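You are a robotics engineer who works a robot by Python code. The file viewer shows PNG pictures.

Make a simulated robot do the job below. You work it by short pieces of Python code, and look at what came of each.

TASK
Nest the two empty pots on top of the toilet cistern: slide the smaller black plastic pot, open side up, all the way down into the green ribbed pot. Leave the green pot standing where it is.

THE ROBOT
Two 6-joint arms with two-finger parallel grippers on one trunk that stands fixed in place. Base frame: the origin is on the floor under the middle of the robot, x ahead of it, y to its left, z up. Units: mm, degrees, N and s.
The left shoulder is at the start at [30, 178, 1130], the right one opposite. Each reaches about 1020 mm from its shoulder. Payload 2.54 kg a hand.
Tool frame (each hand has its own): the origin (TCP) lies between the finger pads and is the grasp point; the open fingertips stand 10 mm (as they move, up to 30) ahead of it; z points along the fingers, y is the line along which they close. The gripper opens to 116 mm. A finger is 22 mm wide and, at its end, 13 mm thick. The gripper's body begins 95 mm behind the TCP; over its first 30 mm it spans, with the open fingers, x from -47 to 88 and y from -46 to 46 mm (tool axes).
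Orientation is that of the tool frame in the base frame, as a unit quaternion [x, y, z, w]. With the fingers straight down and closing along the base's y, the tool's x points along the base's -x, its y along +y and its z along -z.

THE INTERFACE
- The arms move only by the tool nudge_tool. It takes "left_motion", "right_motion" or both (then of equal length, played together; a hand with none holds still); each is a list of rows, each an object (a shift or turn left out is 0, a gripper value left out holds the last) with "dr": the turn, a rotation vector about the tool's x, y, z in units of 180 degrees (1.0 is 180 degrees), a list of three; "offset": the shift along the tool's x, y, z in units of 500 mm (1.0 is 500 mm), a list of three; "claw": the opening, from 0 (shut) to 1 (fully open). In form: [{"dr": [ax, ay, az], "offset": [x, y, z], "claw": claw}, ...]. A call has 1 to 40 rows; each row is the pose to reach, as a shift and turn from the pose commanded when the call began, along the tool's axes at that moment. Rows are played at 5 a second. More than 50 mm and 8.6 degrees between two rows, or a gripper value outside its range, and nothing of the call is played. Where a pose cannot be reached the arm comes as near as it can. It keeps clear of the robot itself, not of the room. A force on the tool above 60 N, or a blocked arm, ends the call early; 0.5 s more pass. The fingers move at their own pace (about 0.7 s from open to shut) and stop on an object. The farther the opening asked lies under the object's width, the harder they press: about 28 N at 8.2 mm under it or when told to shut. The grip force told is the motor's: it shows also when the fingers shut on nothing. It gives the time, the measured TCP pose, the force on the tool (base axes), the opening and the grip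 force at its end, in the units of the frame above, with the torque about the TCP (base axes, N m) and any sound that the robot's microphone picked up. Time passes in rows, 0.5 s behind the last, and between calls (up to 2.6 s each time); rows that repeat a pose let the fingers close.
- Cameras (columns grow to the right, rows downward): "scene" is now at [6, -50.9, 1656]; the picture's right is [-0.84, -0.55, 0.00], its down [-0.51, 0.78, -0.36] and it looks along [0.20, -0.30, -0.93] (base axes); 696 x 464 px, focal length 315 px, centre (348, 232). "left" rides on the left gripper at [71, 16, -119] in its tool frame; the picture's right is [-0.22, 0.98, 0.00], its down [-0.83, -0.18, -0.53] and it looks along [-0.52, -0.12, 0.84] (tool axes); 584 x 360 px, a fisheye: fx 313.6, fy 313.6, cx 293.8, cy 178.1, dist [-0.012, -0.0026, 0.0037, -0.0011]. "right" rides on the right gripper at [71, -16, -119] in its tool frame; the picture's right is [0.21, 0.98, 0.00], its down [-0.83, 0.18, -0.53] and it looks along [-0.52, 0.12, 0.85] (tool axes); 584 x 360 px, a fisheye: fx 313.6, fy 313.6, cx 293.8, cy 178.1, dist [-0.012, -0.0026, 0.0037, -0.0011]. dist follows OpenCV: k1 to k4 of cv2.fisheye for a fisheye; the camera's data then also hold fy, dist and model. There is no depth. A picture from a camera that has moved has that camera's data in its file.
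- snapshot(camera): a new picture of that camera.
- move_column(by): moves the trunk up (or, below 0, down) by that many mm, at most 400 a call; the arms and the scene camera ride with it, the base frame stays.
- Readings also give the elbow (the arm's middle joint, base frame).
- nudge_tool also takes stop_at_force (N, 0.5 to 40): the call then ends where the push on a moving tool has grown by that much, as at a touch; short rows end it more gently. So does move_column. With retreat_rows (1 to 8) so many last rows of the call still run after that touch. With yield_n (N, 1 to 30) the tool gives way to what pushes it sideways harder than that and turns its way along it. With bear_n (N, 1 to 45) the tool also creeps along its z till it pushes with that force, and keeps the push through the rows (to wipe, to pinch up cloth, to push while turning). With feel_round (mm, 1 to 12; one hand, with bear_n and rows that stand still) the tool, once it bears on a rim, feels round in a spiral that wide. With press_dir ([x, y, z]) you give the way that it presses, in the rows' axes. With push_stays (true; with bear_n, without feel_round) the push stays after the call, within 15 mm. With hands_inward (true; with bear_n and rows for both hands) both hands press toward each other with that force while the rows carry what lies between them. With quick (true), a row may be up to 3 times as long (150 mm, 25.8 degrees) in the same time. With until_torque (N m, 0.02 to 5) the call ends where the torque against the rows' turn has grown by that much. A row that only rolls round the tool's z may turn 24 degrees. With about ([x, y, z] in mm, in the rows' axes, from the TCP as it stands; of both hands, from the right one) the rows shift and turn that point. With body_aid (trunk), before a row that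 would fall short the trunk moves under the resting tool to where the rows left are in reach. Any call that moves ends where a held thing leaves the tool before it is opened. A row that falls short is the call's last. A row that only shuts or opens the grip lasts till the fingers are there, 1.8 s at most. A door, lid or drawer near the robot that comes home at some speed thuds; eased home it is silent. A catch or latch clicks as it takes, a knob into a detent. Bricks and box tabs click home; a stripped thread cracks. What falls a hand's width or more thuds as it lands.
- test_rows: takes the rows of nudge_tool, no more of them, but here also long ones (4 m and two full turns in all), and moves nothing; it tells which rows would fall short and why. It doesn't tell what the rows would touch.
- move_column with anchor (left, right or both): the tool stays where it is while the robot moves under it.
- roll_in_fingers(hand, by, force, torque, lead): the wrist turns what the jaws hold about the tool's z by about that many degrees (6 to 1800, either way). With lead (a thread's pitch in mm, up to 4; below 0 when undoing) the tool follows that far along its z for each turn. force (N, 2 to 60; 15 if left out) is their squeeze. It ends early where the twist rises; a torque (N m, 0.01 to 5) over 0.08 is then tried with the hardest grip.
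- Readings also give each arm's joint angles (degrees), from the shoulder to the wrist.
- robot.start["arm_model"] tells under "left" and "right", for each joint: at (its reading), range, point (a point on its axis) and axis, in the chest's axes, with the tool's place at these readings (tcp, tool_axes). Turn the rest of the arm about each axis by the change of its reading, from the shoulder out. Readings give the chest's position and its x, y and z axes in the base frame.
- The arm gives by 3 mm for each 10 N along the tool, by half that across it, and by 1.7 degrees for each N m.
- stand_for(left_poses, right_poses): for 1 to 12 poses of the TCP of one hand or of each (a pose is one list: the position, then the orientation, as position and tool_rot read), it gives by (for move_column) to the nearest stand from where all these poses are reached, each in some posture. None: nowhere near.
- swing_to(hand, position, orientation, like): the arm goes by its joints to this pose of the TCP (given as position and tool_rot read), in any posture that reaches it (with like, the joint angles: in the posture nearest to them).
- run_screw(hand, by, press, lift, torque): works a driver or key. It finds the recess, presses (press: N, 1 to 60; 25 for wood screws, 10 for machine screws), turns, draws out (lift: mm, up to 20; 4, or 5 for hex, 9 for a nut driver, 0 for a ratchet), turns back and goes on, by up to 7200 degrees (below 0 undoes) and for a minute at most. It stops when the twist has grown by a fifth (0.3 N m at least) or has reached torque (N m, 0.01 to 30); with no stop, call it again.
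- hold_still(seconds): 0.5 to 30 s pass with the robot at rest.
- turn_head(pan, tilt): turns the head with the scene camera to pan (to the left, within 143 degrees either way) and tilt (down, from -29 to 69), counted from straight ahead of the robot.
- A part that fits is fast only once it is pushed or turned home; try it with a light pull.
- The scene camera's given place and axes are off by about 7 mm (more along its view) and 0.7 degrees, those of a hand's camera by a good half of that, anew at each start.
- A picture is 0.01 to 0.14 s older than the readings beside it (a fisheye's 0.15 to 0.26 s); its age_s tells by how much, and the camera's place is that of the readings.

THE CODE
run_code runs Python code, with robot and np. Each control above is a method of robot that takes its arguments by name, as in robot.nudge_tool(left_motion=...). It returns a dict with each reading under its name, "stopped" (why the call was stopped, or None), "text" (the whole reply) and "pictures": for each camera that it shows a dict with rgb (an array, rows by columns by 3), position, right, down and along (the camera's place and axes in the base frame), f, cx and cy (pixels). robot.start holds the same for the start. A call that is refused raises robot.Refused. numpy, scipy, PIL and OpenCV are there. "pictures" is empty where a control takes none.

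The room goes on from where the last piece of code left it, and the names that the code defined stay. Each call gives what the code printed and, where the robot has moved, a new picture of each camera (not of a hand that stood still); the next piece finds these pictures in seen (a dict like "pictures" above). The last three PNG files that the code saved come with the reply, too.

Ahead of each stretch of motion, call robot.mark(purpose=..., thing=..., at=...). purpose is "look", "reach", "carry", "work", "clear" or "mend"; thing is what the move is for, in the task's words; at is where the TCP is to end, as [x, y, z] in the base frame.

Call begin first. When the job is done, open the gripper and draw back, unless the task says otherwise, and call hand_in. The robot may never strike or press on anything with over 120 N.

Request:
begin()

```text
The code runs in /workdir/runs/start0.
t: 0.0
left_position: [513.7, -45.8, 1047.0]
left_tool_rot: [-0.001, 1.0, 0.001, -0.001]
left_ft_force: [-0.1, -0.3, -0.3]
left_wrist_torque: [0.01, 0.02, 0.0]
left_grip_width: 115.9
left_grasp_force: 0.1
left_joint angles: [-24.8, 24.1, 0.0, 119.0, 0.0, 89.9, 24.8]
left_elbow: [159.8, 118.2, 1453.1]
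right_position: [362.3, -378.6, 1119.1]
right_tool_rot: [-0.001, 1.0, 0.0, -0.001]
right_ft_force: [-0.1, 0.0, 1.0]
right_wrist_torque: [0.03, 0.01, 0.01]
right_grip_width: 115.9
right_grasp_force: 0.1
right_joint angles: [31.1, -3.0, 0.0, 111.1, 0.0, 89.9, -31.1]
right_elbow: [13.7, -164.8, 1483.4]
trunk travel left (down, up): [-178.0, 362.0]
chest position: [3.1, -0.9, 1128.0]
chest axes: [[1.0, -0.0002, -0.0022], [0.0002, 1.0, 0.001], [0.0022, -0.001, 1.0]]
head pan, tilt: [-56.7, 68.8]
at 0 s; pictures: scene, right, left
```

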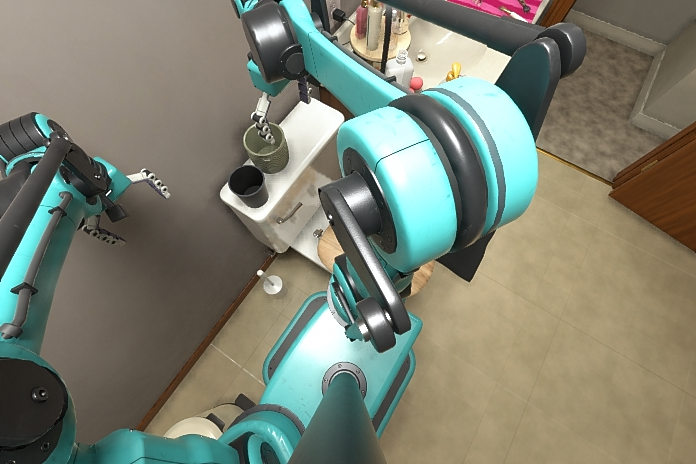

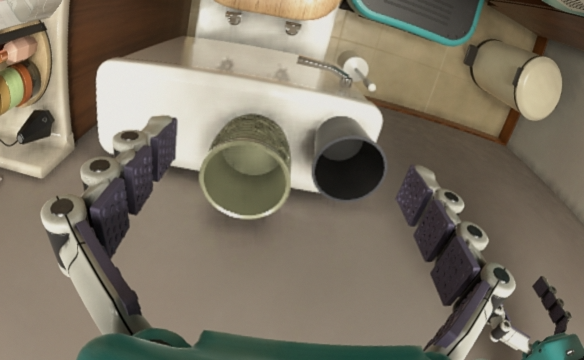

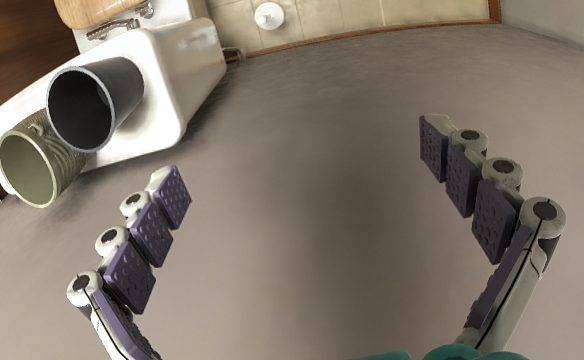

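```python
from PIL import Image
import cv2
S=robot.start
print(S.keys())
P=S['pictures']
for k,v in P.items():
    print(k,{a:(b if a!='rgb' else b.shape) for a,b in v.items()})
def crop(p,box,s,name):
    im=Image.fromarray(p['rgb']).crop(box); im=im.resize((im.width*s,im.height*s),Image.BICUBIC); im.save(name)
crop(P['scene'],(200,90,360,260),6,'a.png')
crop(P['right'],(180,90,400,240),5,'b.png')
crop(P['left'],(0,30,200,220),5,'c.png')
print(S['arm_model'])
```

```text
dict_keys(['stopped', 'text', 't', 'left_position', 'left_tool_rot', 'left_ft_force', 'left_wrist_torque', 'left_grip_width', 'left_grasp_force', 'left_joint angles', 'left_elbow', 'right_position', 'right_tool_rot', 'right_ft_force', 'right_wrist_torque', 'right_grip_width', 'right_grasp_force', 'right_joint angles', 'right_elbow', 'trunk travel left (down, up)', 'chest position', 'chest axes', 'head pan, tilt', 'pictures', 'arm_model'])
scene {'position': array([   6. ,  -50.9, 1656. ]), 'right': array([-0.8361, -0.5485,  0.0013]), 'down': array([-0.5121,  0.7797, -0.3604]), 'along': array([ 0.1967, -0.302 , -0.9328]), 'f': 315.0, 'cx': 348.0, 'cy': 232.0, 'age_s': 0.04, 'rgb': (464, 696, 3)}
right {'position': array([ 292.6, -394.5, 1237.5]), 'right': array([-2.140e-01,  9.768e-01,  1.000e-04]), 'down': array([0.8259, 0.181 , 0.5338]), 'along': array([ 0.5215,  0.1143, -0.8456]), 'f': 313.6, 'cx': 293.8, 'cy': 178.1, 'fy': 313.6, 'dist': array([-0.012 , -0.0026,  0.0037, -0.0011]), 'model': 'fisheye', 'age_s': 0.176, 'rgb': (360, 584, 3)}
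left {'position': array([ 443.7,  -29.6, 1167.1]), 'right': array([0.2151, 0.9766, 0.0012]), 'down': array([ 0.8264, -0.1827,  0.5328]), 'along': array([ 0.5205, -0.1136, -0.8462]), 'f': 313.6, 'cx': 293.8, 'cy': 178.1, 'fy': 313.6, 'dist': array([-0.012 , -0.0026,  0.0037, -0.0011]), 'model': 'fisheye', 'age_s': 0.188, 'rgb': (360, 584, 3)}
{'left': {'at': [-24.79, 24.1, 0.0, 119.05, -0.03, 89.93, 24.77], 'range': [[-129.0, 129.0], [-52.0, 84.0], [0.0, 0.0], [28.0, 167.0], [-164.0, 164.0], [-115.0, 115.0], [-172.0, 172.0]], 'point': [[27.8, 179.1, -162.6], [27.5, 179.3, 1.2], [66.6, 161.2, 98.1], [157.9, 119.1, 324.3], [417.3, -0.7, 166.5], [508.0, -42.6, 166.8], [508.3, -42.7, 101.8]], 'axis': [[-0.0022, 0.001, 1.0], [0.0, 0.0, 0.0], [0.0, 0.0, 0.0], [0.0, 0.0, 0.0], [-0.9079, 0.4193, -0.0024], [0.4193, 0.9079, 0.0005], [-0.0035, 0.0011, 1.0]], 'slides': [False, False, False, False, False, False, False], 'tcp': [508.9, -42.9, -78.2], 'tool_axes': [[-1.0, 0.0003, -0.0035], [0.0003, 1.0, -0.0011], [0.0035, -0.0011, -1.0]]}, 'right': {'at': [31.11, -3.04, 0.0, 111.06, 0.03, 89.93, -31.1], 'range': [[-129.0, 129.0], [-52.0, 84.0], [0.0, 0.0], [28.0, 167.0], [-164.0, 164.0], [-115.0, 115.0], [-172.0, 172.0]], 'point': [[27.8, -177.1, -162.2], [27.5, -177.0, 1.6], [22.4, -173.9, 107.5], [10.6, -166.9, 354.6], [271.7, -324.4, 238.0], [357.3, -376.1, 238.3], [357.5, -376.2, 173.3]], 'axis': [[0.0022, -0.001, -1.0], [0.0, 0.0, 0.0], [0.0, 0.0, 0.0], [0.0, 0.0, 0.0], [0.8561, -0.5168, 0.0024], [0.5167, 0.8561, 0.0008], [0.0035, -0.0012, -1.0]], 'slides': [False, False, False, False, False, False, False], 'tcp': [358.1, -376.4, -6.7], 'tool_axes': [[-1.0, 0.0002, -0.0035], [0.0002, 1.0, -0.0012], [0.0035, -0.0012, -1.0]]}}
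at 0 s; pictures: a.png, b.png, c.png
```

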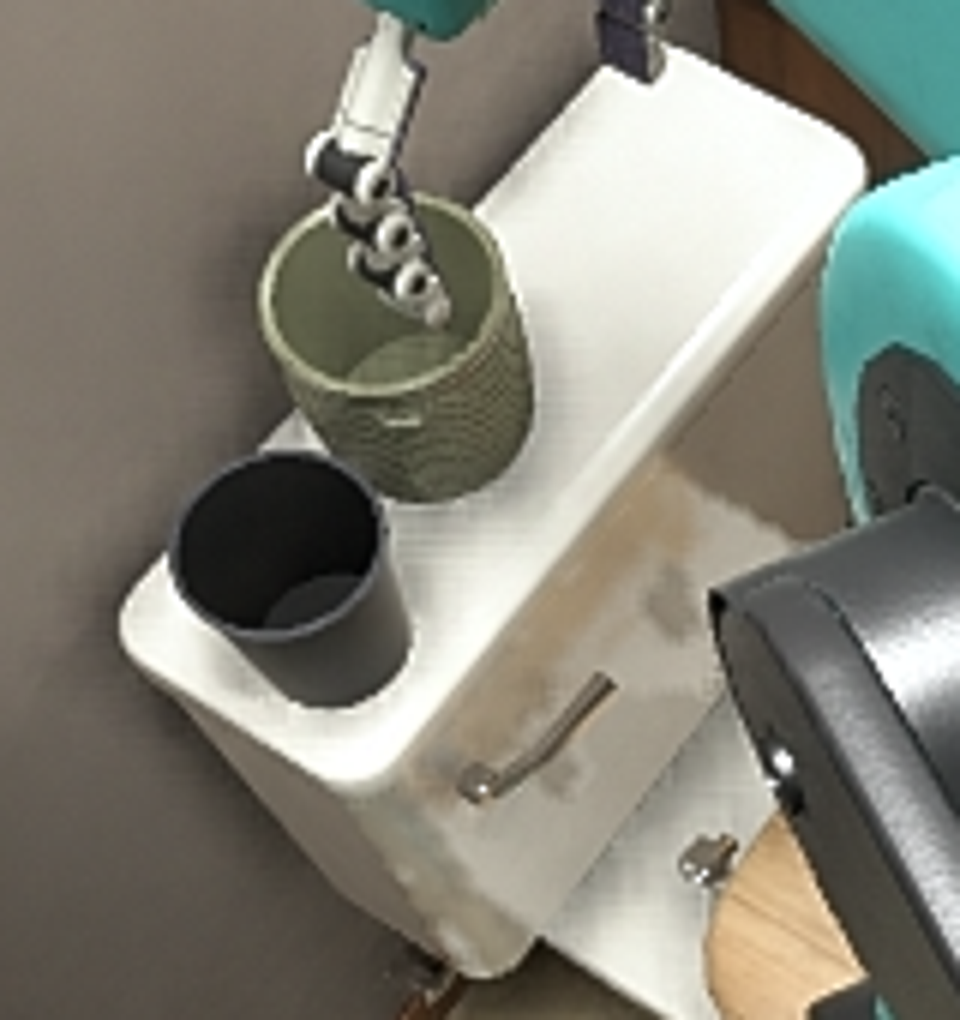

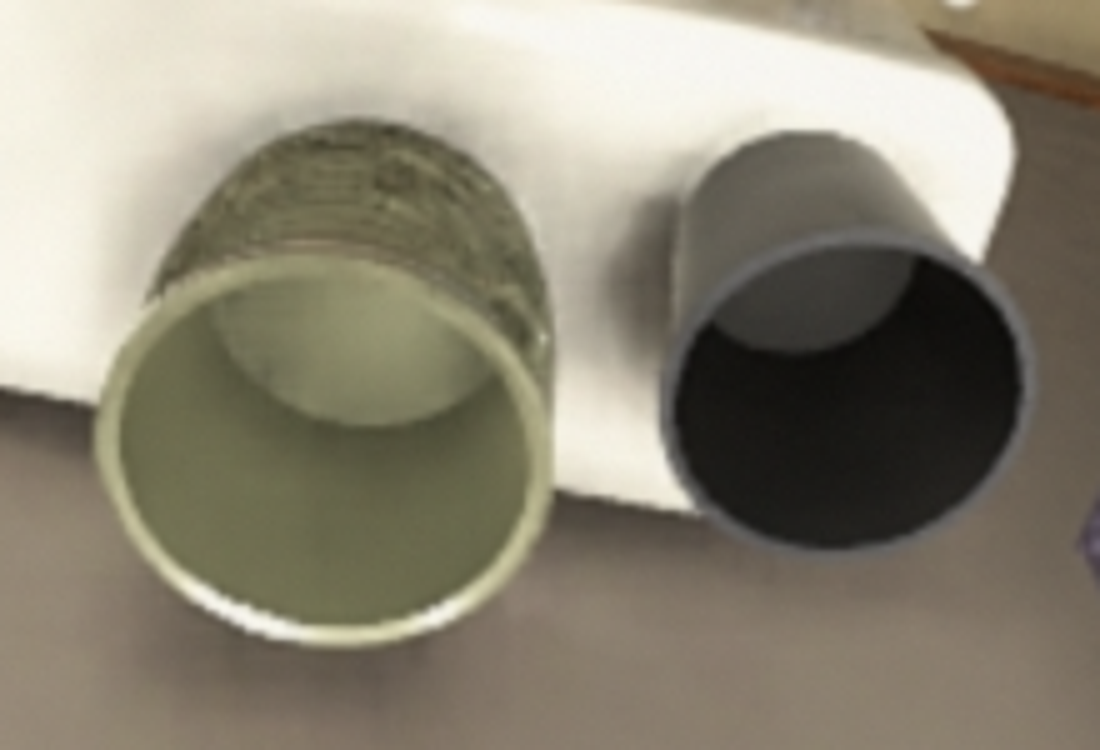

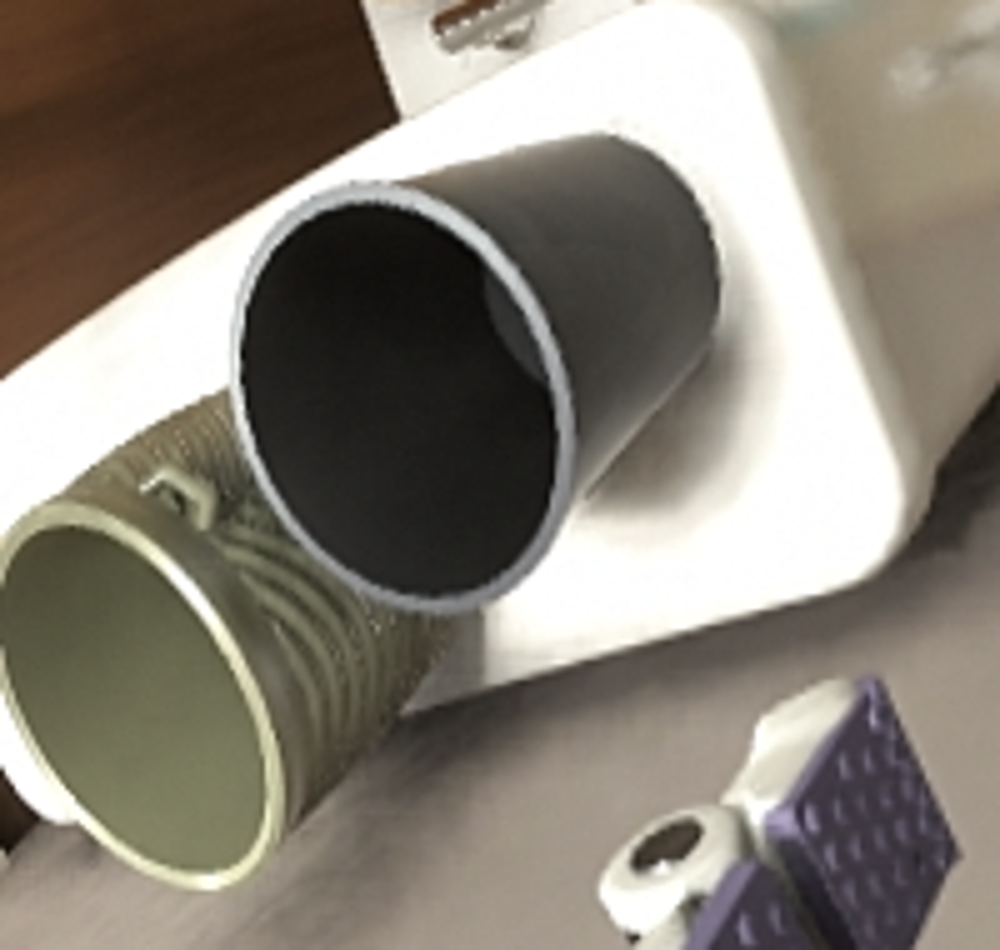

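```python
from scipy.optimize import least_squares
from scipy.spatial.transform import Rotation as R
def proj(p,X):
    X=np.atleast_2d(X)-p['position']
    c=np.stack([X@p['right'],X@p['down'],X@p['along']],1)
    if p.get('model')=='fisheye':
        r=np.hypot(c[:,0],c[:,1]); th=np.arctan2(r,c[:,2]); k=p['dist']
        td=th*(1+k[0]*th**2+k[1]*th**4+k[2]*th**6+k[3]*th**8)
        return np.stack([p['cx']+p['f']*td*c[:,0]/r,p['cy']+p['f']*td*c[:,1]/r],1)
    return np.stack([p['cx']+p['f']*c[:,0]/c[:,2],p['cy']+p['f']*c[:,1]/c[:,2]],1)
def ray(p,uv):
    uv=np.atleast_2d(np.array(uv,float))
    x=(uv[:,0]-p['cx'])/p['f']; y=(uv[:,1]-p['cy'])/p['f']
    if p.get('model')=='fisheye':
        td=np.hypot(x,y); th=td.copy(); k=p['dist']
        for i in range(20): th=td/(1+k[0]*th**2+k[1]*th**4+k[2]*th**6+k[3]*th**8)
        c=np.stack([np.sin(th)*x/td,np.sin(th)*y/td,np.cos(th)],1)
    else:
        c=np.stack([x,y,np.ones_like(x)],1); c/=np.linalg.norm(c,axis=1)[:,None]
    return c@np.array([p['right'],p['down'],p['along']])
def onz(p,uv,z):
    d=ray(p,uv); return p['position']+d*((z-p['position'][2])/d[:,2])[:,None]
def cp(pts,o,s): return np.array(pts,float)/s+np.array(o)-0.5*0
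bo={'right':cp([(662,410),(700,305),(770,250),(860,229),(950,248),(1010,305),(1037,380),(1010,470),(930,538),(830,562),(740,538),(682,480)],(180,90),5),
 'left':cp([(231,370),(250,255),(300,200),(365,181),(440,197),(510,260),(560,360),(578,460),(555,545),(500,598),(435,615),(360,597),(290,535),(245,450)],(0,30),5),
 'scene':cp([(168,555),(190,490),(240,458),(290,448),(350,465),(388,520),(380,580),(330,628),(270,642),(205,622)],(200,90),6)}
go={'right':cp([(95,430),(130,335),(210,272),(320,250),(430,278),(515,350),(553,450),(520,555),(440,622),(335,648),(220,615),(130,530)],(180,90),5),
 'left':cp([(0,545),(50,502),(110,515),(180,575),(240,660),(278,760),(283,830),(255,875),(205,891),(140,872),(70,812),(10,715)],(0,30),5),
 'scene':cp([(257,300),(275,245),(320,208),(440,198),(490,225),(513,280),(497,340),(450,380),(380,402),(320,394),(275,355)],(200,90),6)}
def fitc(obs,x0,pics,zfix=None):
    def res(x):
        out=[]
        z=x[2] if zfix is None else zfix
        for k,uv in obs.items():
            Q=onz(pics[k],uv,z); d=np.linalg.norm(Q-pics[k]['position'],axis=1)
            out+=list((np.hypot(Q[:,0]-x[0],Q[:,1]-x[1])-x[3])*315/d)
        return np.array(out)
    s=least_squares(res,x0); return s.x,np.sqrt(np.mean(s.fun**2))
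for nm,o in (('black',bo),('green',go)):
    print(nm,fitc(o,[450,-300,900,45],P))
    for ks in (('right','left'),('right','scene'),('left','scene')):
        print(ks,fitc({k:o[k] for k in ks},[450,-300,900,45],P))
```

```text
black (array([ 478.64399536, -277.6183191 ,  893.39398356,   50.82837151]), np.float64(1.394710922686295))
('right', 'left') (array([ 478.32702738, -278.16536984,  892.94872591,   50.82206211]), np.float64(0.8722948608377218))
('right', 'scene') (array([ 484.86623052, -275.43702589,  884.01802869,   51.41175249]), np.float64(1.2214648605588119))
('left', 'scene') (array([ 476.49313544, -267.21327169,  905.10843274,   49.34763512]), np.float64(0.6086509585431604))
green (array([ 517.58275872, -408.96135906,  906.81463777,   59.71108179]), np.float64(1.5021428701836954))
('right', 'left') (array([ 517.22548858, -409.93977777,  906.4426795 ,   59.57441767]), np.float64(0.6570226552128323))
('right', 'scene') (array([ 531.43018015, -410.75879097,  886.24585765,   63.02859181]), np.float64(1.1404336617877888))
('left', 'scene') (array([ 515.31641657, -396.75051006,  915.76747681,   58.24416975]), np.float64(0.7704426148618749))
at 0 s; pictures: none, as the robot has not moved
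```

```python
bb={'right':cp([(688,185),(720,152),(770,132),(810,129),(860,140),(895,170)],(180,90),5),
'left':cp([(610,134),(660,155),(700,205),(720,270),(715,325)],(0,30),5),
'scene':cp([(290,695),(330,708),(380,695),(410,655),(413,630)],(200,90),6)}
print(fitc(bb,[478,-278,790,40],P)); print(fitc({k:bb[k] for k in('right','left')},[478,-278,790,40],P))
bi={'right':cp([(712,320),(750,345),(800,353),(860,338),(900,303),(920,260)],(180,90),5),
'left':cp([(485,265),(490,310),(515,355),(550,388)],(0,30),5),
'scene':cp([(265,620),(285,590),(320,575),(360,577)],(200,90),6)}
print(fitc(bi,[478,-278,790,40],P)); print(fitc({k:bi[k] for k in('right','left')},[478,-278,790,40],P))
bin_={'right':cp([(676,410),(712,315),(780,262),(860,247),(940,263),(1000,315),(1023,380),(1000,460),(925,525),(830,549),(745,526),(692,470)],(180,90),5)}
print('black inner',fitc(bin_,[478,-278,790,40],P,893))
gi={'right':cp([(120,435),(150,350),(220,295),(320,275),(420,300),(500,370),(530,460),(500,545),(430,603),(335,626),(230,595),(150,520)],(180,90),5)}
print('green inner',fitc(gi,[517,-410,790,40],P,906.4))
gb={'right':cp([(215,330),(250,385),(310,418),(370,427),(440,415),(495,378)],(180,90),5)}
for z in (780,790,800,810): print('green floor',z,fitc(gb,[517,-410,790,40],P,z))
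gb2={'right':cp([(220,185),(280,135),(360,117),(440,133),(500,180),(535,245)],(180,90),5)}
for z in (780,790,800,810): print('green base',z,fitc(gb2,[517,-410,790,40],P,z))
# floor line of wall
print(onz(P['scene'],[(140,428),(200,350),(272,256)],0))
print(onz(P['left'],[(250,56),(380,31),(490,22)],0))
print(onz(P['right'],[(385,108),(500,138)],0))
print(onz(P['right'],[(100,150),(190,169),(300,190),(318,193),(380,140),(380,110),(110,60),(190,68),(300,87)],785))
```

```text
(array([ 480.09758362, -278.43069184,  790.7240102 ,   39.04320067]), np.float64(1.4133592526987095))
(array([ 479.34413961, -279.10791133,  788.02143387,   38.27272537]), np.float64(0.7884676857481773))
(array([ 481.09207324, -277.31618518,  794.93469248,   37.69349045]), np.float64(1.1463820357962586))
(array([ 479.88090623, -277.69174233,  792.92725678,   38.77884929]), np.float64(0.31685896771465255))
black inner (array([ 478.97540898, -278.76378353,  790.        ,   45.716989  ]), np.float64(0.2550763573578601))
green inner (array([ 516.1762682 , -409.54216224,  788.09627638,   52.5964001 ]), np.float64(0.4508174831332844))
green floor 780 (array([ 531.39791007, -411.38378821, 1015.1486382 ,   54.40214508]), np.float64(0.3645622221449627))
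green floor 790 (array([ 526.17828058, -411.0147439 , 3880.52378454,   53.21302944]), np.float64(0.364562222144994))
green floor 800 (array([ 520.95865773, -410.64569732, 1821.00514734,   52.02390882]), np.float64(0.3645622221456413))
green floor 810 (array([ 515.73906234, -410.27666227,  790.03053853,   50.83476689]), np.float64(0.3645622221873745))
green base 780 (array([ 528.08879565, -410.9638239 ,  790.98554265,   56.86095178]), np.float64(0.14720845859302747))
green base 790 (array([ 522.94151758, -410.60395893,  886.56384741,   55.61810306]), np.float64(0.1472084585645683))
green base 800 (array([ 517.79422159, -410.24409359,  793.96962454,   54.3752408 ]), np.float64(0.1472084585645701))
green base 810 (array([ 512.64692602, -409.88422897,  790.04714863,   53.13237884]), np.float64(0.14720845856441164))
[[ 621.18807657  729.01372284    0.        ]
 [ 622.41729827  333.15732019    0.        ]
 [ 625.61015056 -240.98127162    0.        ]]
[[ 603.68124583 -229.78858484    0.        ]
 [ 603.05174035  262.88436809    0.        ]
 [ 600.2432875   755.71106347    0.        ]]
[[627.19502157  77.05917015   0.        ]
 [596.96633889 743.19177545   0.        ]]
[[ 588.40976403 -698.63273979  785.        ]
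 [ 592.03323884 -513.91638035  785.        ]
 [ 593.39308153 -317.47049777  785.        ]
 [ 592.89816661 -284.97365059  785.        ]
 [ 469.71289549 -211.61959381  785.        ]
 [ 420.23908852 -228.91337302  785.        ]
 [ 415.84330445 -669.44535472  785.        ]
 [ 414.50011553 -526.87771731  785.        ]
 [ 414.08977037 -358.4841865   785.        ]]
at 0 s; pictures: none, as the robot has not moved
```

```python
crop(P['scene'],(60,140,190,260),8,'a.png')
crop(P['right'],(20,100,220,360),4,'b.png')
crop(P['left'],(390,100,584,360),4,'c.png')
```

```text
at 0 s; pictures: a.png, b.png, c.png
```

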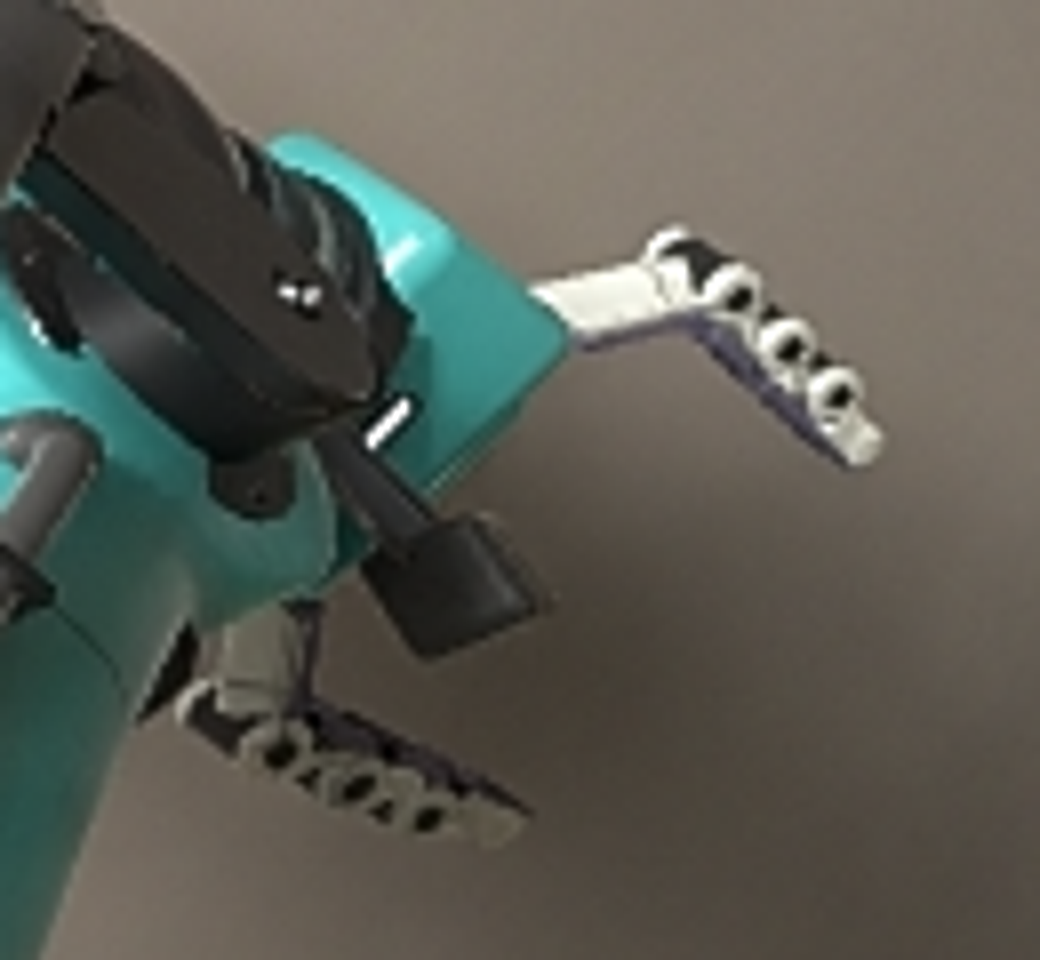

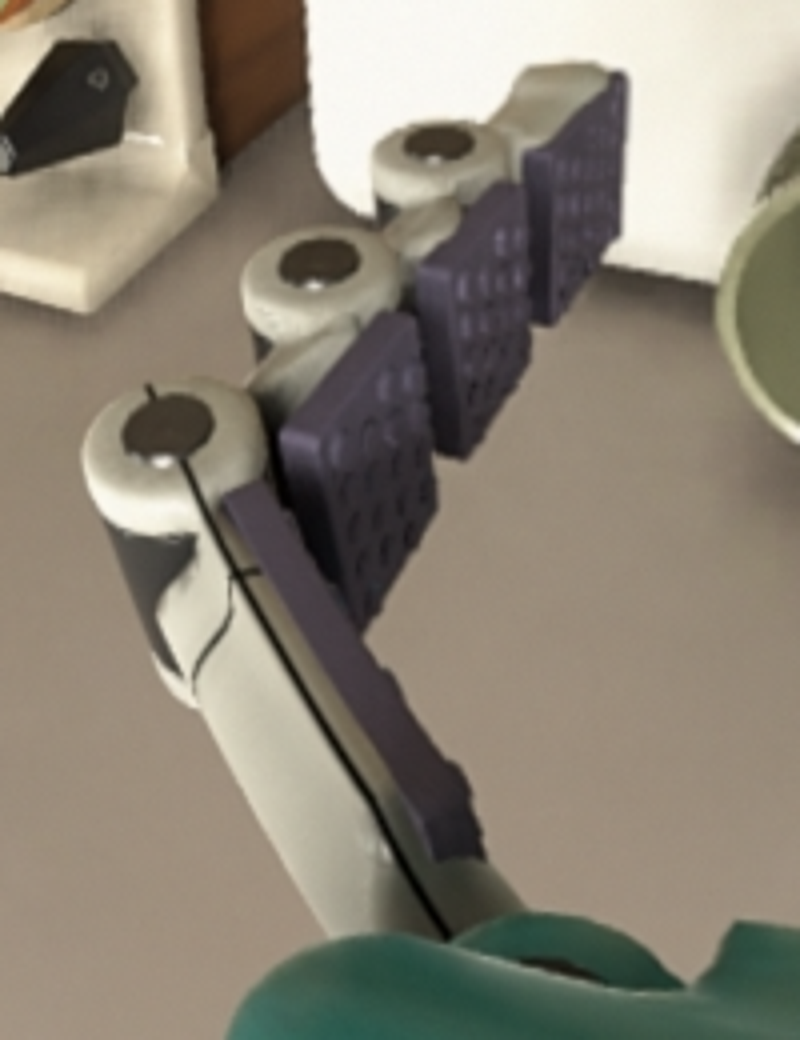

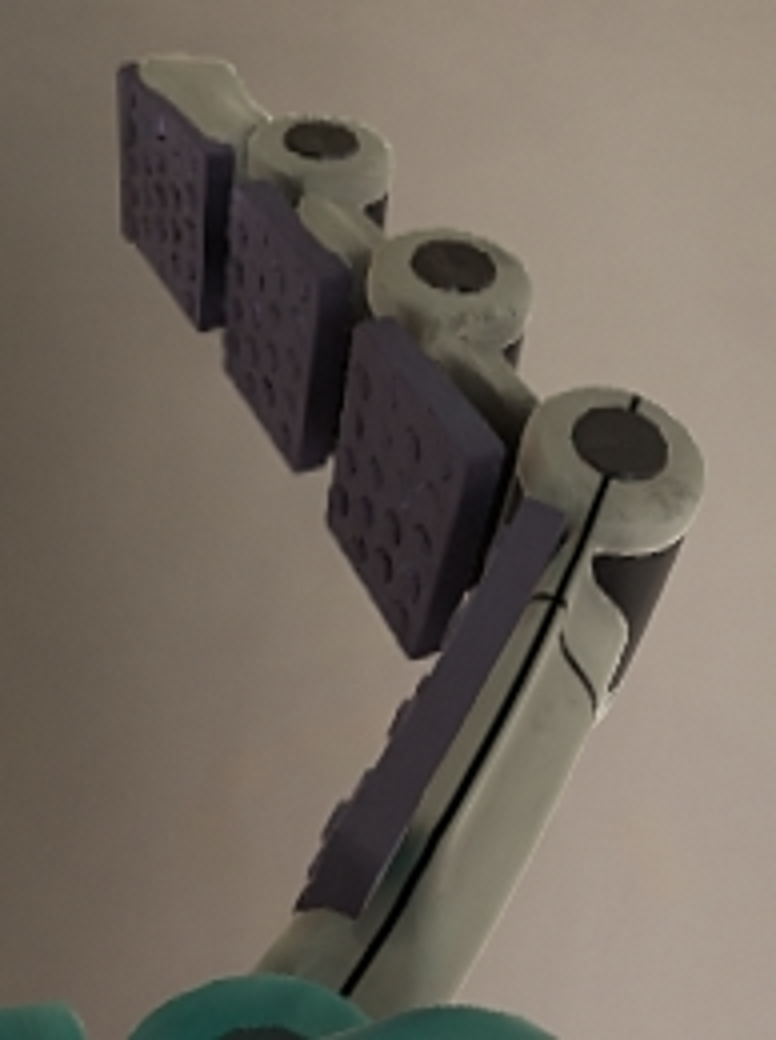

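```python
def toolray(p,st,hand,uv):
    Rt=R.from_quat(st[hand+'_tool_rot']).as_matrix(); o=Rt.T@(p['position']-np.array(st[hand+'_position'])); d=ray(p,uv)@Rt
    return o,d
def onplane(o,d,ax,val): return o+d*((val-o[ax])/d[:,ax])[:,None]
np.set_printoptions(precision=1,suppress=True)
o,d=toolray(P['right'],S,'right',cp([(627,72),(622,235),(552,155),(553,322),(520,185),(530,360),(450,275),(465,457),(415,320),(438,510),(320,440),(365,635)],(20,100),4))
print(o); print(onplane(o,d,1,-58))
o,d=toolray(P['right'],S,'right',cp([(438,143),(372,160),(510,160),(320,262),(242,290),(405,280),(168,428),(84,455),(268,440),(525,68),(605,66),(495,120)],(20,100),4))
for x in (11,14,16): print(x,onplane(o,d,0,x))
o,d=toolray(P['left'],S,'left',cp([(118,68),(122,235),(205,150),(200,328),(238,185),(224,365),(320,280),(297,470),(358,325),(328,520),(470,455),(410,657)],(390,100),4))
print(o); print(onplane(o,d,1,58))
```

```text
[  70.   -15.8 -118.3]
[[ 10.5 -58.   10.8]
 [-11.6 -58.   11.2]
 [ 11.1 -58.  -12.7]
 [ -8.7 -58.  -13.1]
 [ 12.  -58.  -21. ]
 [ -8.8 -58.  -20.1]
 [ 11.7 -58.  -36.9]
 [ -7.7 -58.  -37.4]
 [ 11.8 -58.  -43.8]
 [ -8.3 -58.  -44.2]
 [ 12.4 -58.  -60.2]
 [ -7.7 -58.  -60.3]]
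11 [[ 11.  -70.4 -14. ]
 [ 11.  -75.4 -19.5]
 [ 11.  -61.7 -14.9]
 [ 11.  -70.8 -37.8]
 [ 11.  -75.5 -43.9]
 [ 11.  -62.  -37.8]
 [ 11.  -71.5 -61.6]
 [ 11.  -76.5 -66.6]
 [ 11.  -62.9 -60.1]
 [ 11.  -69.3   6.5]
 [ 11.  -60.7  10.5]
 [ 11.  -66.9  -7.1]]
14 [[ 14.  -67.6 -19.3]
 [ 14.  -72.3 -24.5]
 [ 14.  -59.4 -20.1]
 [ 14.  -68.  -41.9]
 [ 14.  -72.5 -47.7]
 [ 14.  -59.7 -41.9]
 [ 14.  -68.6 -64.5]
 [ 14.  -73.4 -69.3]
 [ 14.  -60.5 -63. ]
 [ 14.  -66.6   0.2]
 [ 14.  -58.4   3.9]
 [ 14.  -64.3 -12.8]]
16 [[ 16.  -65.8 -22.8]
 [ 16.  -70.3 -27.9]
 [ 16.  -57.8 -23.6]
 [ 16.  -66.2 -44.6]
 [ 16.  -70.4 -50.2]
 [ 16.  -58.1 -44.6]
 [ 16.  -66.8 -66.4]
 [ 16.  -71.4 -71. ]
 [ 16.  -58.9 -65. ]
 [ 16.  -64.7  -4.1]
 [ 16.  -56.9  -0.5]
 [ 16.  -62.6 -16.5]]
[  70.2   16.6 -119.9]
[[ 16.7  58.   -4.2]
 [ -3.7  58.   -4. ]
 [ 18.1  58.  -27. ]
 [ -1.   58.  -27.1]
 [ 18.2  58.  -34.2]
 [ -1.   58.  -33.3]
 [ 18.3  58.  -49.6]
 [ -0.1  58.  -49.7]
 [ 18.4  58.  -55.8]
 [ -0.1  58.  -56.1]
 [ 19.3  58.  -71.6]
 [  0.3  58.  -71.3]]
at 0 s; pictures: none, as the robot has not moved
```

```python
st=S
def rows_for(st,pts,claws=None,hand='right'):
    p0=np.array(st[hand+'_position']); Rt=R.from_quat(st[hand+'_tool_rot']).as_matrix()
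    rows=[]
    for i,p in enumerate(pts):
        r={'offset':[float(v) for v in Rt.T@(np.array(p,float)-p0)/500]}
        if claws is not None: r['claw']=float(claws[i])
        rows.append(r)
    return rows
t=robot.test_rows(right_motion=rows_for(S,[(478.5,-278,965),(478.5,-278,876),(478.5,-278,1015),(517,-410,1015),(517,-410,878),(517,-410,1020),(420,-400,1080)]))
print(t['text'])
```

```text
every row is in reach
at 0 s; pictures: scene
```

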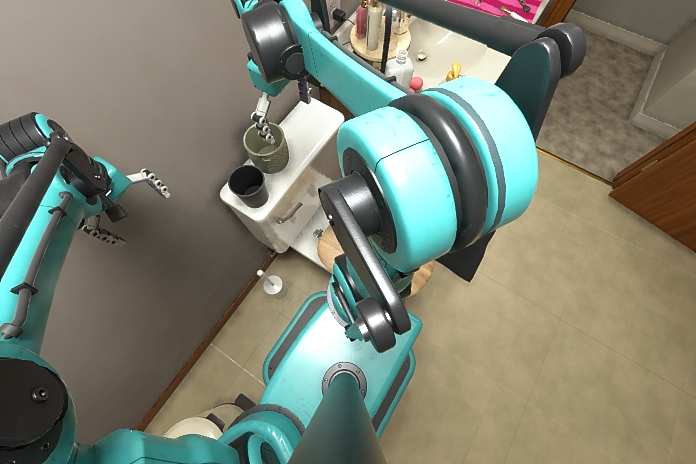

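```python
from math import comb
def bez(ctrl,n):
    c=np.array(ctrl,float); m=len(c)-1
    u=np.linspace(0,1,400); C=sum(comb(m,k)*(u**k*(1-u)**(m-k))[:,None]*c[k] for k in range(m+1))
    L=np.r_[0,np.cumsum(np.linalg.norm(np.diff(C,axis=0),axis=1))]
    t=np.arange(1,n+1)/n; s=(3*t**2-2*t**3)*L[-1]
    return np.stack([np.interp(s,L,C[:,k]) for k in range(3)],1)
def show(r):
    print({k:r[k] for k in r if k.startswith('right') or k in('stopped','t')})
p0=np.array(S['right_position']); goal=np.array([478.5,-278,960])
pts=bez([p0,(478.5,-278,1060),goal],12)
cl=np.interp(np.arange(1,13),[0,8],[1,34/116])
robot.mark(purpose='reach',thing='black plastic pot',at=[478.5,-278,876])
st1=robot.nudge_tool(right_motion=rows_for(S,pts,cl)); print(st1['text'])
```

```text
t: 3.6
left_position: [513.7, -45.7, 1047.3]
left_tool_rot: [-0.001, 1.0, 0.001, -0.001]
left_ft_force: [-0.5, 0.4, 0.6]
left_wrist_torque: [0.02, 0.03, 0.0]
left_grip_width: 115.9
left_grasp_force: 0.0
left_joint angles: [-24.8, 24.0, 0.0, 119.0, -0.1, 90.0, 24.8]
left_elbow: [159.8, 118.2, 1453.1]
right_position: [480.6, -277.4, 959.5]
right_tool_rot: [0.001, 1.0, 0.001, -0.002]
right_ft_force: [-0.3, 0.5, 0.4]
right_wrist_torque: [-0.04, -0.01, 0.03]
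right_grip_width: 33.5
right_grasp_force: 0.0
right_joint angles: [12.4, 24.0, 0.0, 138.7, 0.0, 90.2, -12.3]
right_elbow: [172.3, -207.1, 1454.0]
right joints allow a turn about the tool's z of: [180.0, -160.0]
trunk travel left (down, up): [-178.0, 362.0]
chest position: [3.6, -0.7, 1128.0]
chest axes: [[1.0, 0.0, -0.0027], [0.0, 1.0, 0.0009], [0.0027, -0.0009, 1.0]]
head pan, tilt: [-56.7, 68.8]
at 4 s; pictures: scene, right
```

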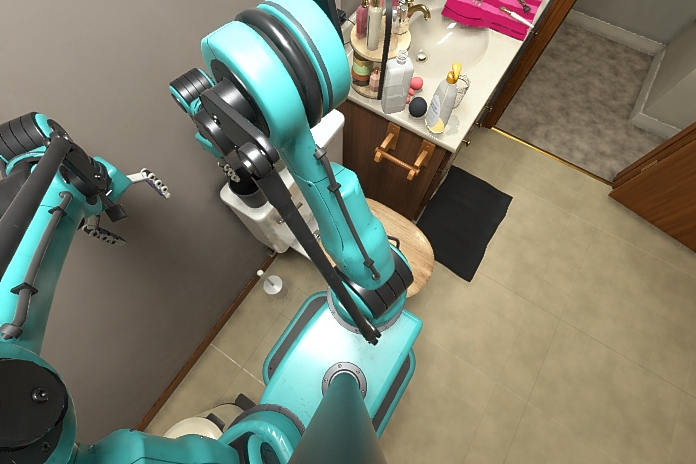

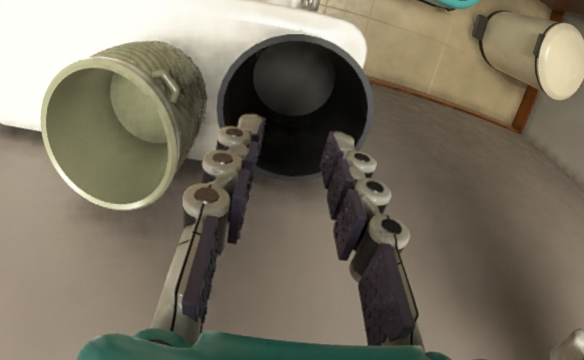

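```python
R1=seen['right']; L1=robot.snapshot(camera='left')['pictures']['left']
crop(R1,(200,20,390,195),5,'a.png'); crop(R1,(30,30,220,220),5,'b.png'); crop(L1,(0,0,300,360),3,'c.png')
```

```text
at 4 s; pictures: a.png, b.png, c.png
```

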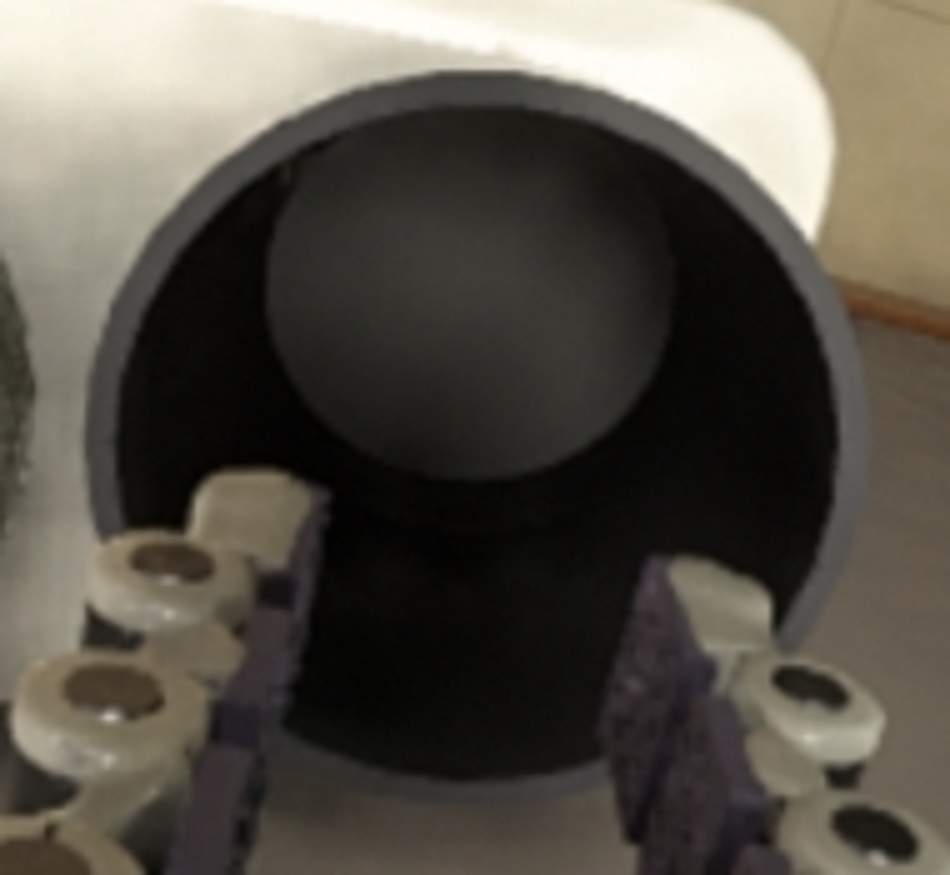

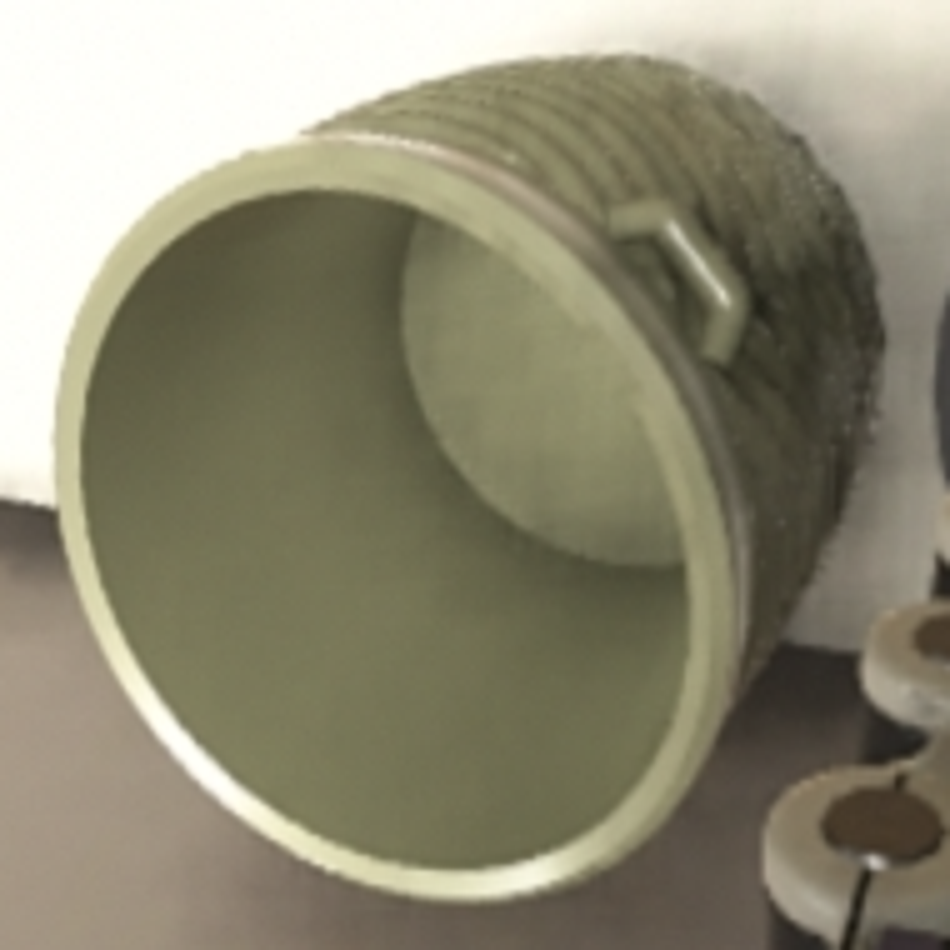

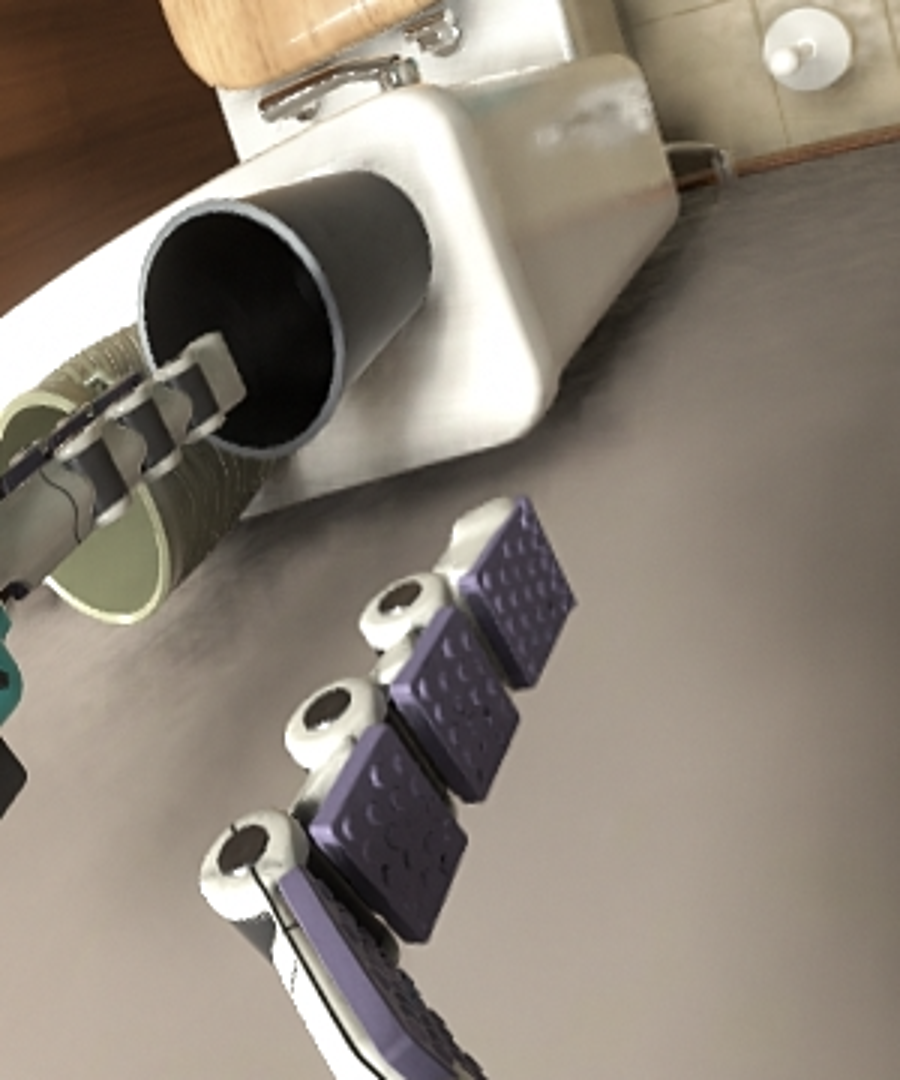

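```python
PP=dict(P); PP['r1']=R1
bo['r1']=cp([(85,440),(110,305),(185,195),(290,118),(400,78),(490,70),(600,86),(720,150),(812,245),(862,370),(868,480),(835,590),(560,792),(470,801),(380,792)],(200,20),5)
bin_['r1']=cp([(117,440),(140,320),(210,218),(300,150),(400,112),(490,105),(600,125),(700,180),(780,265),(828,375),(835,480),(808,580),(560,772),(470,780),(380,768),(290,730)],(200,20),5)
bi['r1']=cp([(267,290),(290,380),(360,450),(470,481),(570,457),(645,385),(675,290),(660,200),(285,200)],(200,20),5)
gi['r1']=cp([(80,450),(100,320),(175,235),(250,198),(320,189),(420,208),(520,268),(600,345),(660,445),(690,580),(680,700),(635,795),(560,850),(460,871),(350,850),(240,780),(150,670),(100,560)],(30,30),5)
gb['r1']=cp([(415,215),(401,300),(415,395),(460,475),(530,535),(610,564),(680,567)],(30,30),5)
for nm,o in (('black out',bo),('black in',bin_),('black floor',bi),('green in',gi),('green floor',gb)):
    print(nm,fitc({k:o[k] for k in('right','r1')},[480,-300,850,45] if 'black' in nm else [517,-410,850,50],PP))
o,d=toolray(R1,st1,'right',cp([(328,490),(290,590),(292,615),(250,712)],(200,20),5)); print(onplane(o,d,0,11))
o,d=toolray(R1,st1,'right',cp([(650,558),(690,665)],(200,20),5)); print(onplane(o,d,0,11))
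o,d=toolray(R1,st1,'right',cp([(650,558),(600,715),(690,665),(628,840)],(200,20),5)); print(onplane(o,d,1,16.75))
```

```text
black out (array([ 477. , -277. ,  893.2,   50.1]), np.float64(1.0463443656905569))
black in (array([ 477.5, -277. ,  892.8,   46.1]), np.float64(0.9766644958479357))
black floor (array([ 477.7, -277.3,  797.2,   37.7]), np.float64(0.6226335942594138))
green in (array([ 517.3, -409. ,  903.5,   54.1]), np.float64(1.0047655172254402))
green floor (array([ 519.4, -410.4,  797.6,   53. ]), np.float64(0.8396042358934216))
[[ 11.  -16.9  30.1]
 [ 11.  -18.2   5.1]
 [ 11.  -17.6   0.3]
 [ 11.  -19.  -17.1]]
[[11.  17.2 29.6]
 [11.  18.5  6.1]]
[[11.8 16.8 27.7]
 [-8.1 16.8 29.1]
 [14.1 16.8 -0.5]
 [-5.6 16.8  1. ]]
at 4 s; pictures: none, as the robot has not moved
```

```python
for z in (888,893,898):
    print(z,'bo',fitc({'r1':bo['r1']},[480,-280,z,45],PP,z),'bi',fitc({'r1':bin_['r1']},[480,-280,z,45],PP,z))
for z in (788,793,798): print(z,fitc({'r1':bi['r1']},[480,-280,z,45],PP,z))
for z in (900,905,910): print(z,fitc({'r1':gi['r1']},[517,-410,z,45],PP,z))
# joint adjustment with camera mount errors
def adj(p,e):
    q=dict(p); A=np.array([p['right'],p['down'],p['along']]).T
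    q['position']=p['position']+A@e[:3]; A2=A@R.from_rotvec(np.radians(e[3:])).as_matrix()
    q['right'],q['down'],q['along']=A2.T; return q
cam_of={'right':0,'r1':0,'left':1,'scene':2}
def unpack(x):
    b=x[0:2]; g=x[2:4]
    C=[(bo,b,x[4],x[5]),(bin_,b,x[4],x[6]),(bi,b,x[7],x[8]),(bb,b,x[9],x[10]),(go,g,x[11],x[12]),(gi,g,x[11],x[13]),(gb,g,x[14],x[15])]
    return C,x[16:].reshape(3,6)
tips=[('right',S,cp([(627,72),(622,235)],(20,100),4),[(10.5,-58,10),(-10.5,-58,10)]),('r1',st1,cp([(328,490),(650,558),(600,715)],(200,20),5),[(10.5,-16.8,29.7),(10.5,16.8,29.7),(-10.5,16.8,29.7)])]
def res(x):
    C,E=unpack(x); out=[]
    for o,c,z,r in C:
        for k,uv in o.items():
            q=adj(PP[k],E[cam_of[k]]); Q=onz(q,uv,z); d=np.linalg.norm(Q-q['position'],axis=1)
            out+=list((np.hypot(Q[:,0]-c[0],Q[:,1]-c[1])-r)*315/d/0.6)
    for k,s,uv,X in tips:
        Xb=R.from_quat(s['right_tool_rot']).apply(X)+s['right_position']
        out+=list((proj(adj(PP[k],E[0]),Xb)-uv).ravel()/2)
    sg=np.array([[3,3,4,.4,.4,.4],[3,3,4,.4,.4,.4],[6,6,9,.7,.7,.7]])
    return np.r_[out,(E/sg).ravel()]
x0=np.r_[478,-278,517,-410,893,50,46,793,38,789,39,906,59,53,800,52,np.zeros(18)]
sol=least_squares(res,x0); print(sol.x[:16]); print(sol.x[16:].reshape(3,6)); print(np.sqrt(np.mean(sol.fun**2)))
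print(np.sqrt(np.diag(np.linalg.inv(sol.jac.T@sol.jac)))[:16])
```

```text
888 bo (array([ 478.5, -276.2,  886.5,   51.5]), np.float64(0.3079366551526969)) bi (array([ 478.9, -276.3,  879.8,   47.3]), np.float64(0.2726326495458015))
893 bo (array([ 476.7, -276.6,  885.3,   50.1]), np.float64(0.3079366552606243)) bi (array([ 477.1, -276.7,  893. ,   46.1]), np.float64(0.2726326492712658))
898 bo (array([ 474.9, -277. ,  898. ,   48.8]), np.float64(0.3079366551720427)) bi (array([ 475.3, -277.1,  902.1,   44.8]), np.float64(0.2726326492706989))
788 (array([ 479.4, -276.7,  781.2,   39. ]), np.float64(0.30924369745645724))
793 (array([ 478.2, -277. ,  793.5,   38.3]), np.float64(0.30924369746075325))
798 (array([ 477. , -277.2, 1771.5,   37.6]), np.float64(0.3092436974607418))
900 (array([ 519.2, -411.2,  866.2,   55.4]), np.float64(0.7862987023820031))
905 (array([ 516.2, -407.9,  905. ,   53.9]), np.float64(0.7862987024185447))
910 (array([ 513.1, -404.6,  893.1,   52.3]), np.float64(0.7862987024177254))
[ 476.6 -276.4  516.5 -406.8  894.    50.2   46.   796.8   38.   796.2
   39.2  906.2   59.3   53.3  805.1   51.3]
[[-1.8  1.  -1.   0.2  0.6 -0.3]
 [-2.7 -2.3  5.6  0.2 -0.2 -0.3]
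 [-0.5 -7.8  0.2 -0.3  0.7 -0.6]]
0.9083225496281558
[0.9 0.5 0.9 0.6 1.6 0.2 0.2 2.  0.3 2.9 0.8 1.6 0.2 0.2 2.5 1. ]
at 4 s; pictures: none, as the robot has not moved
```

```python
p0=np.array(st1['right_position']); goal=np.array([477,-276.5,878])
pts=bez([p0,(477,-276.5,940),goal],7)
robot.mark(purpose='reach',thing='black plastic pot',at=list(map(float,goal)))
st2=robot.nudge_tool(right_motion=rows_for(st1,pts)); show(st2)
L=robot.snapshot(camera='left')['pictures']['left']; crop(L,(0,30,200,220),5,'c.png')
```

```text
{'stopped': None, 't': 5.8, 'right_position': [474.9, -275.6, 881.5], 'right_tool_rot': [-0.002, 1.0, -0.004, 0.002], 'right_ft_force': [0.5, 0.3, 5.9], 'right_wrist_torque': [-0.16, -0.03, 0.07], 'right_grip_width': 38.1, 'right_grasp_force': 4.5, 'right_joint angles': [12.2, 34.9, 0.0, 153.0, -0.4, 89.6, -12.3], 'right_elbow': [225.0, -219.1, 1420.0], "right joints allow a turn about the tool's z of": [180.0, -160.0]}
at 6 s; pictures: scene, right, c.png
```

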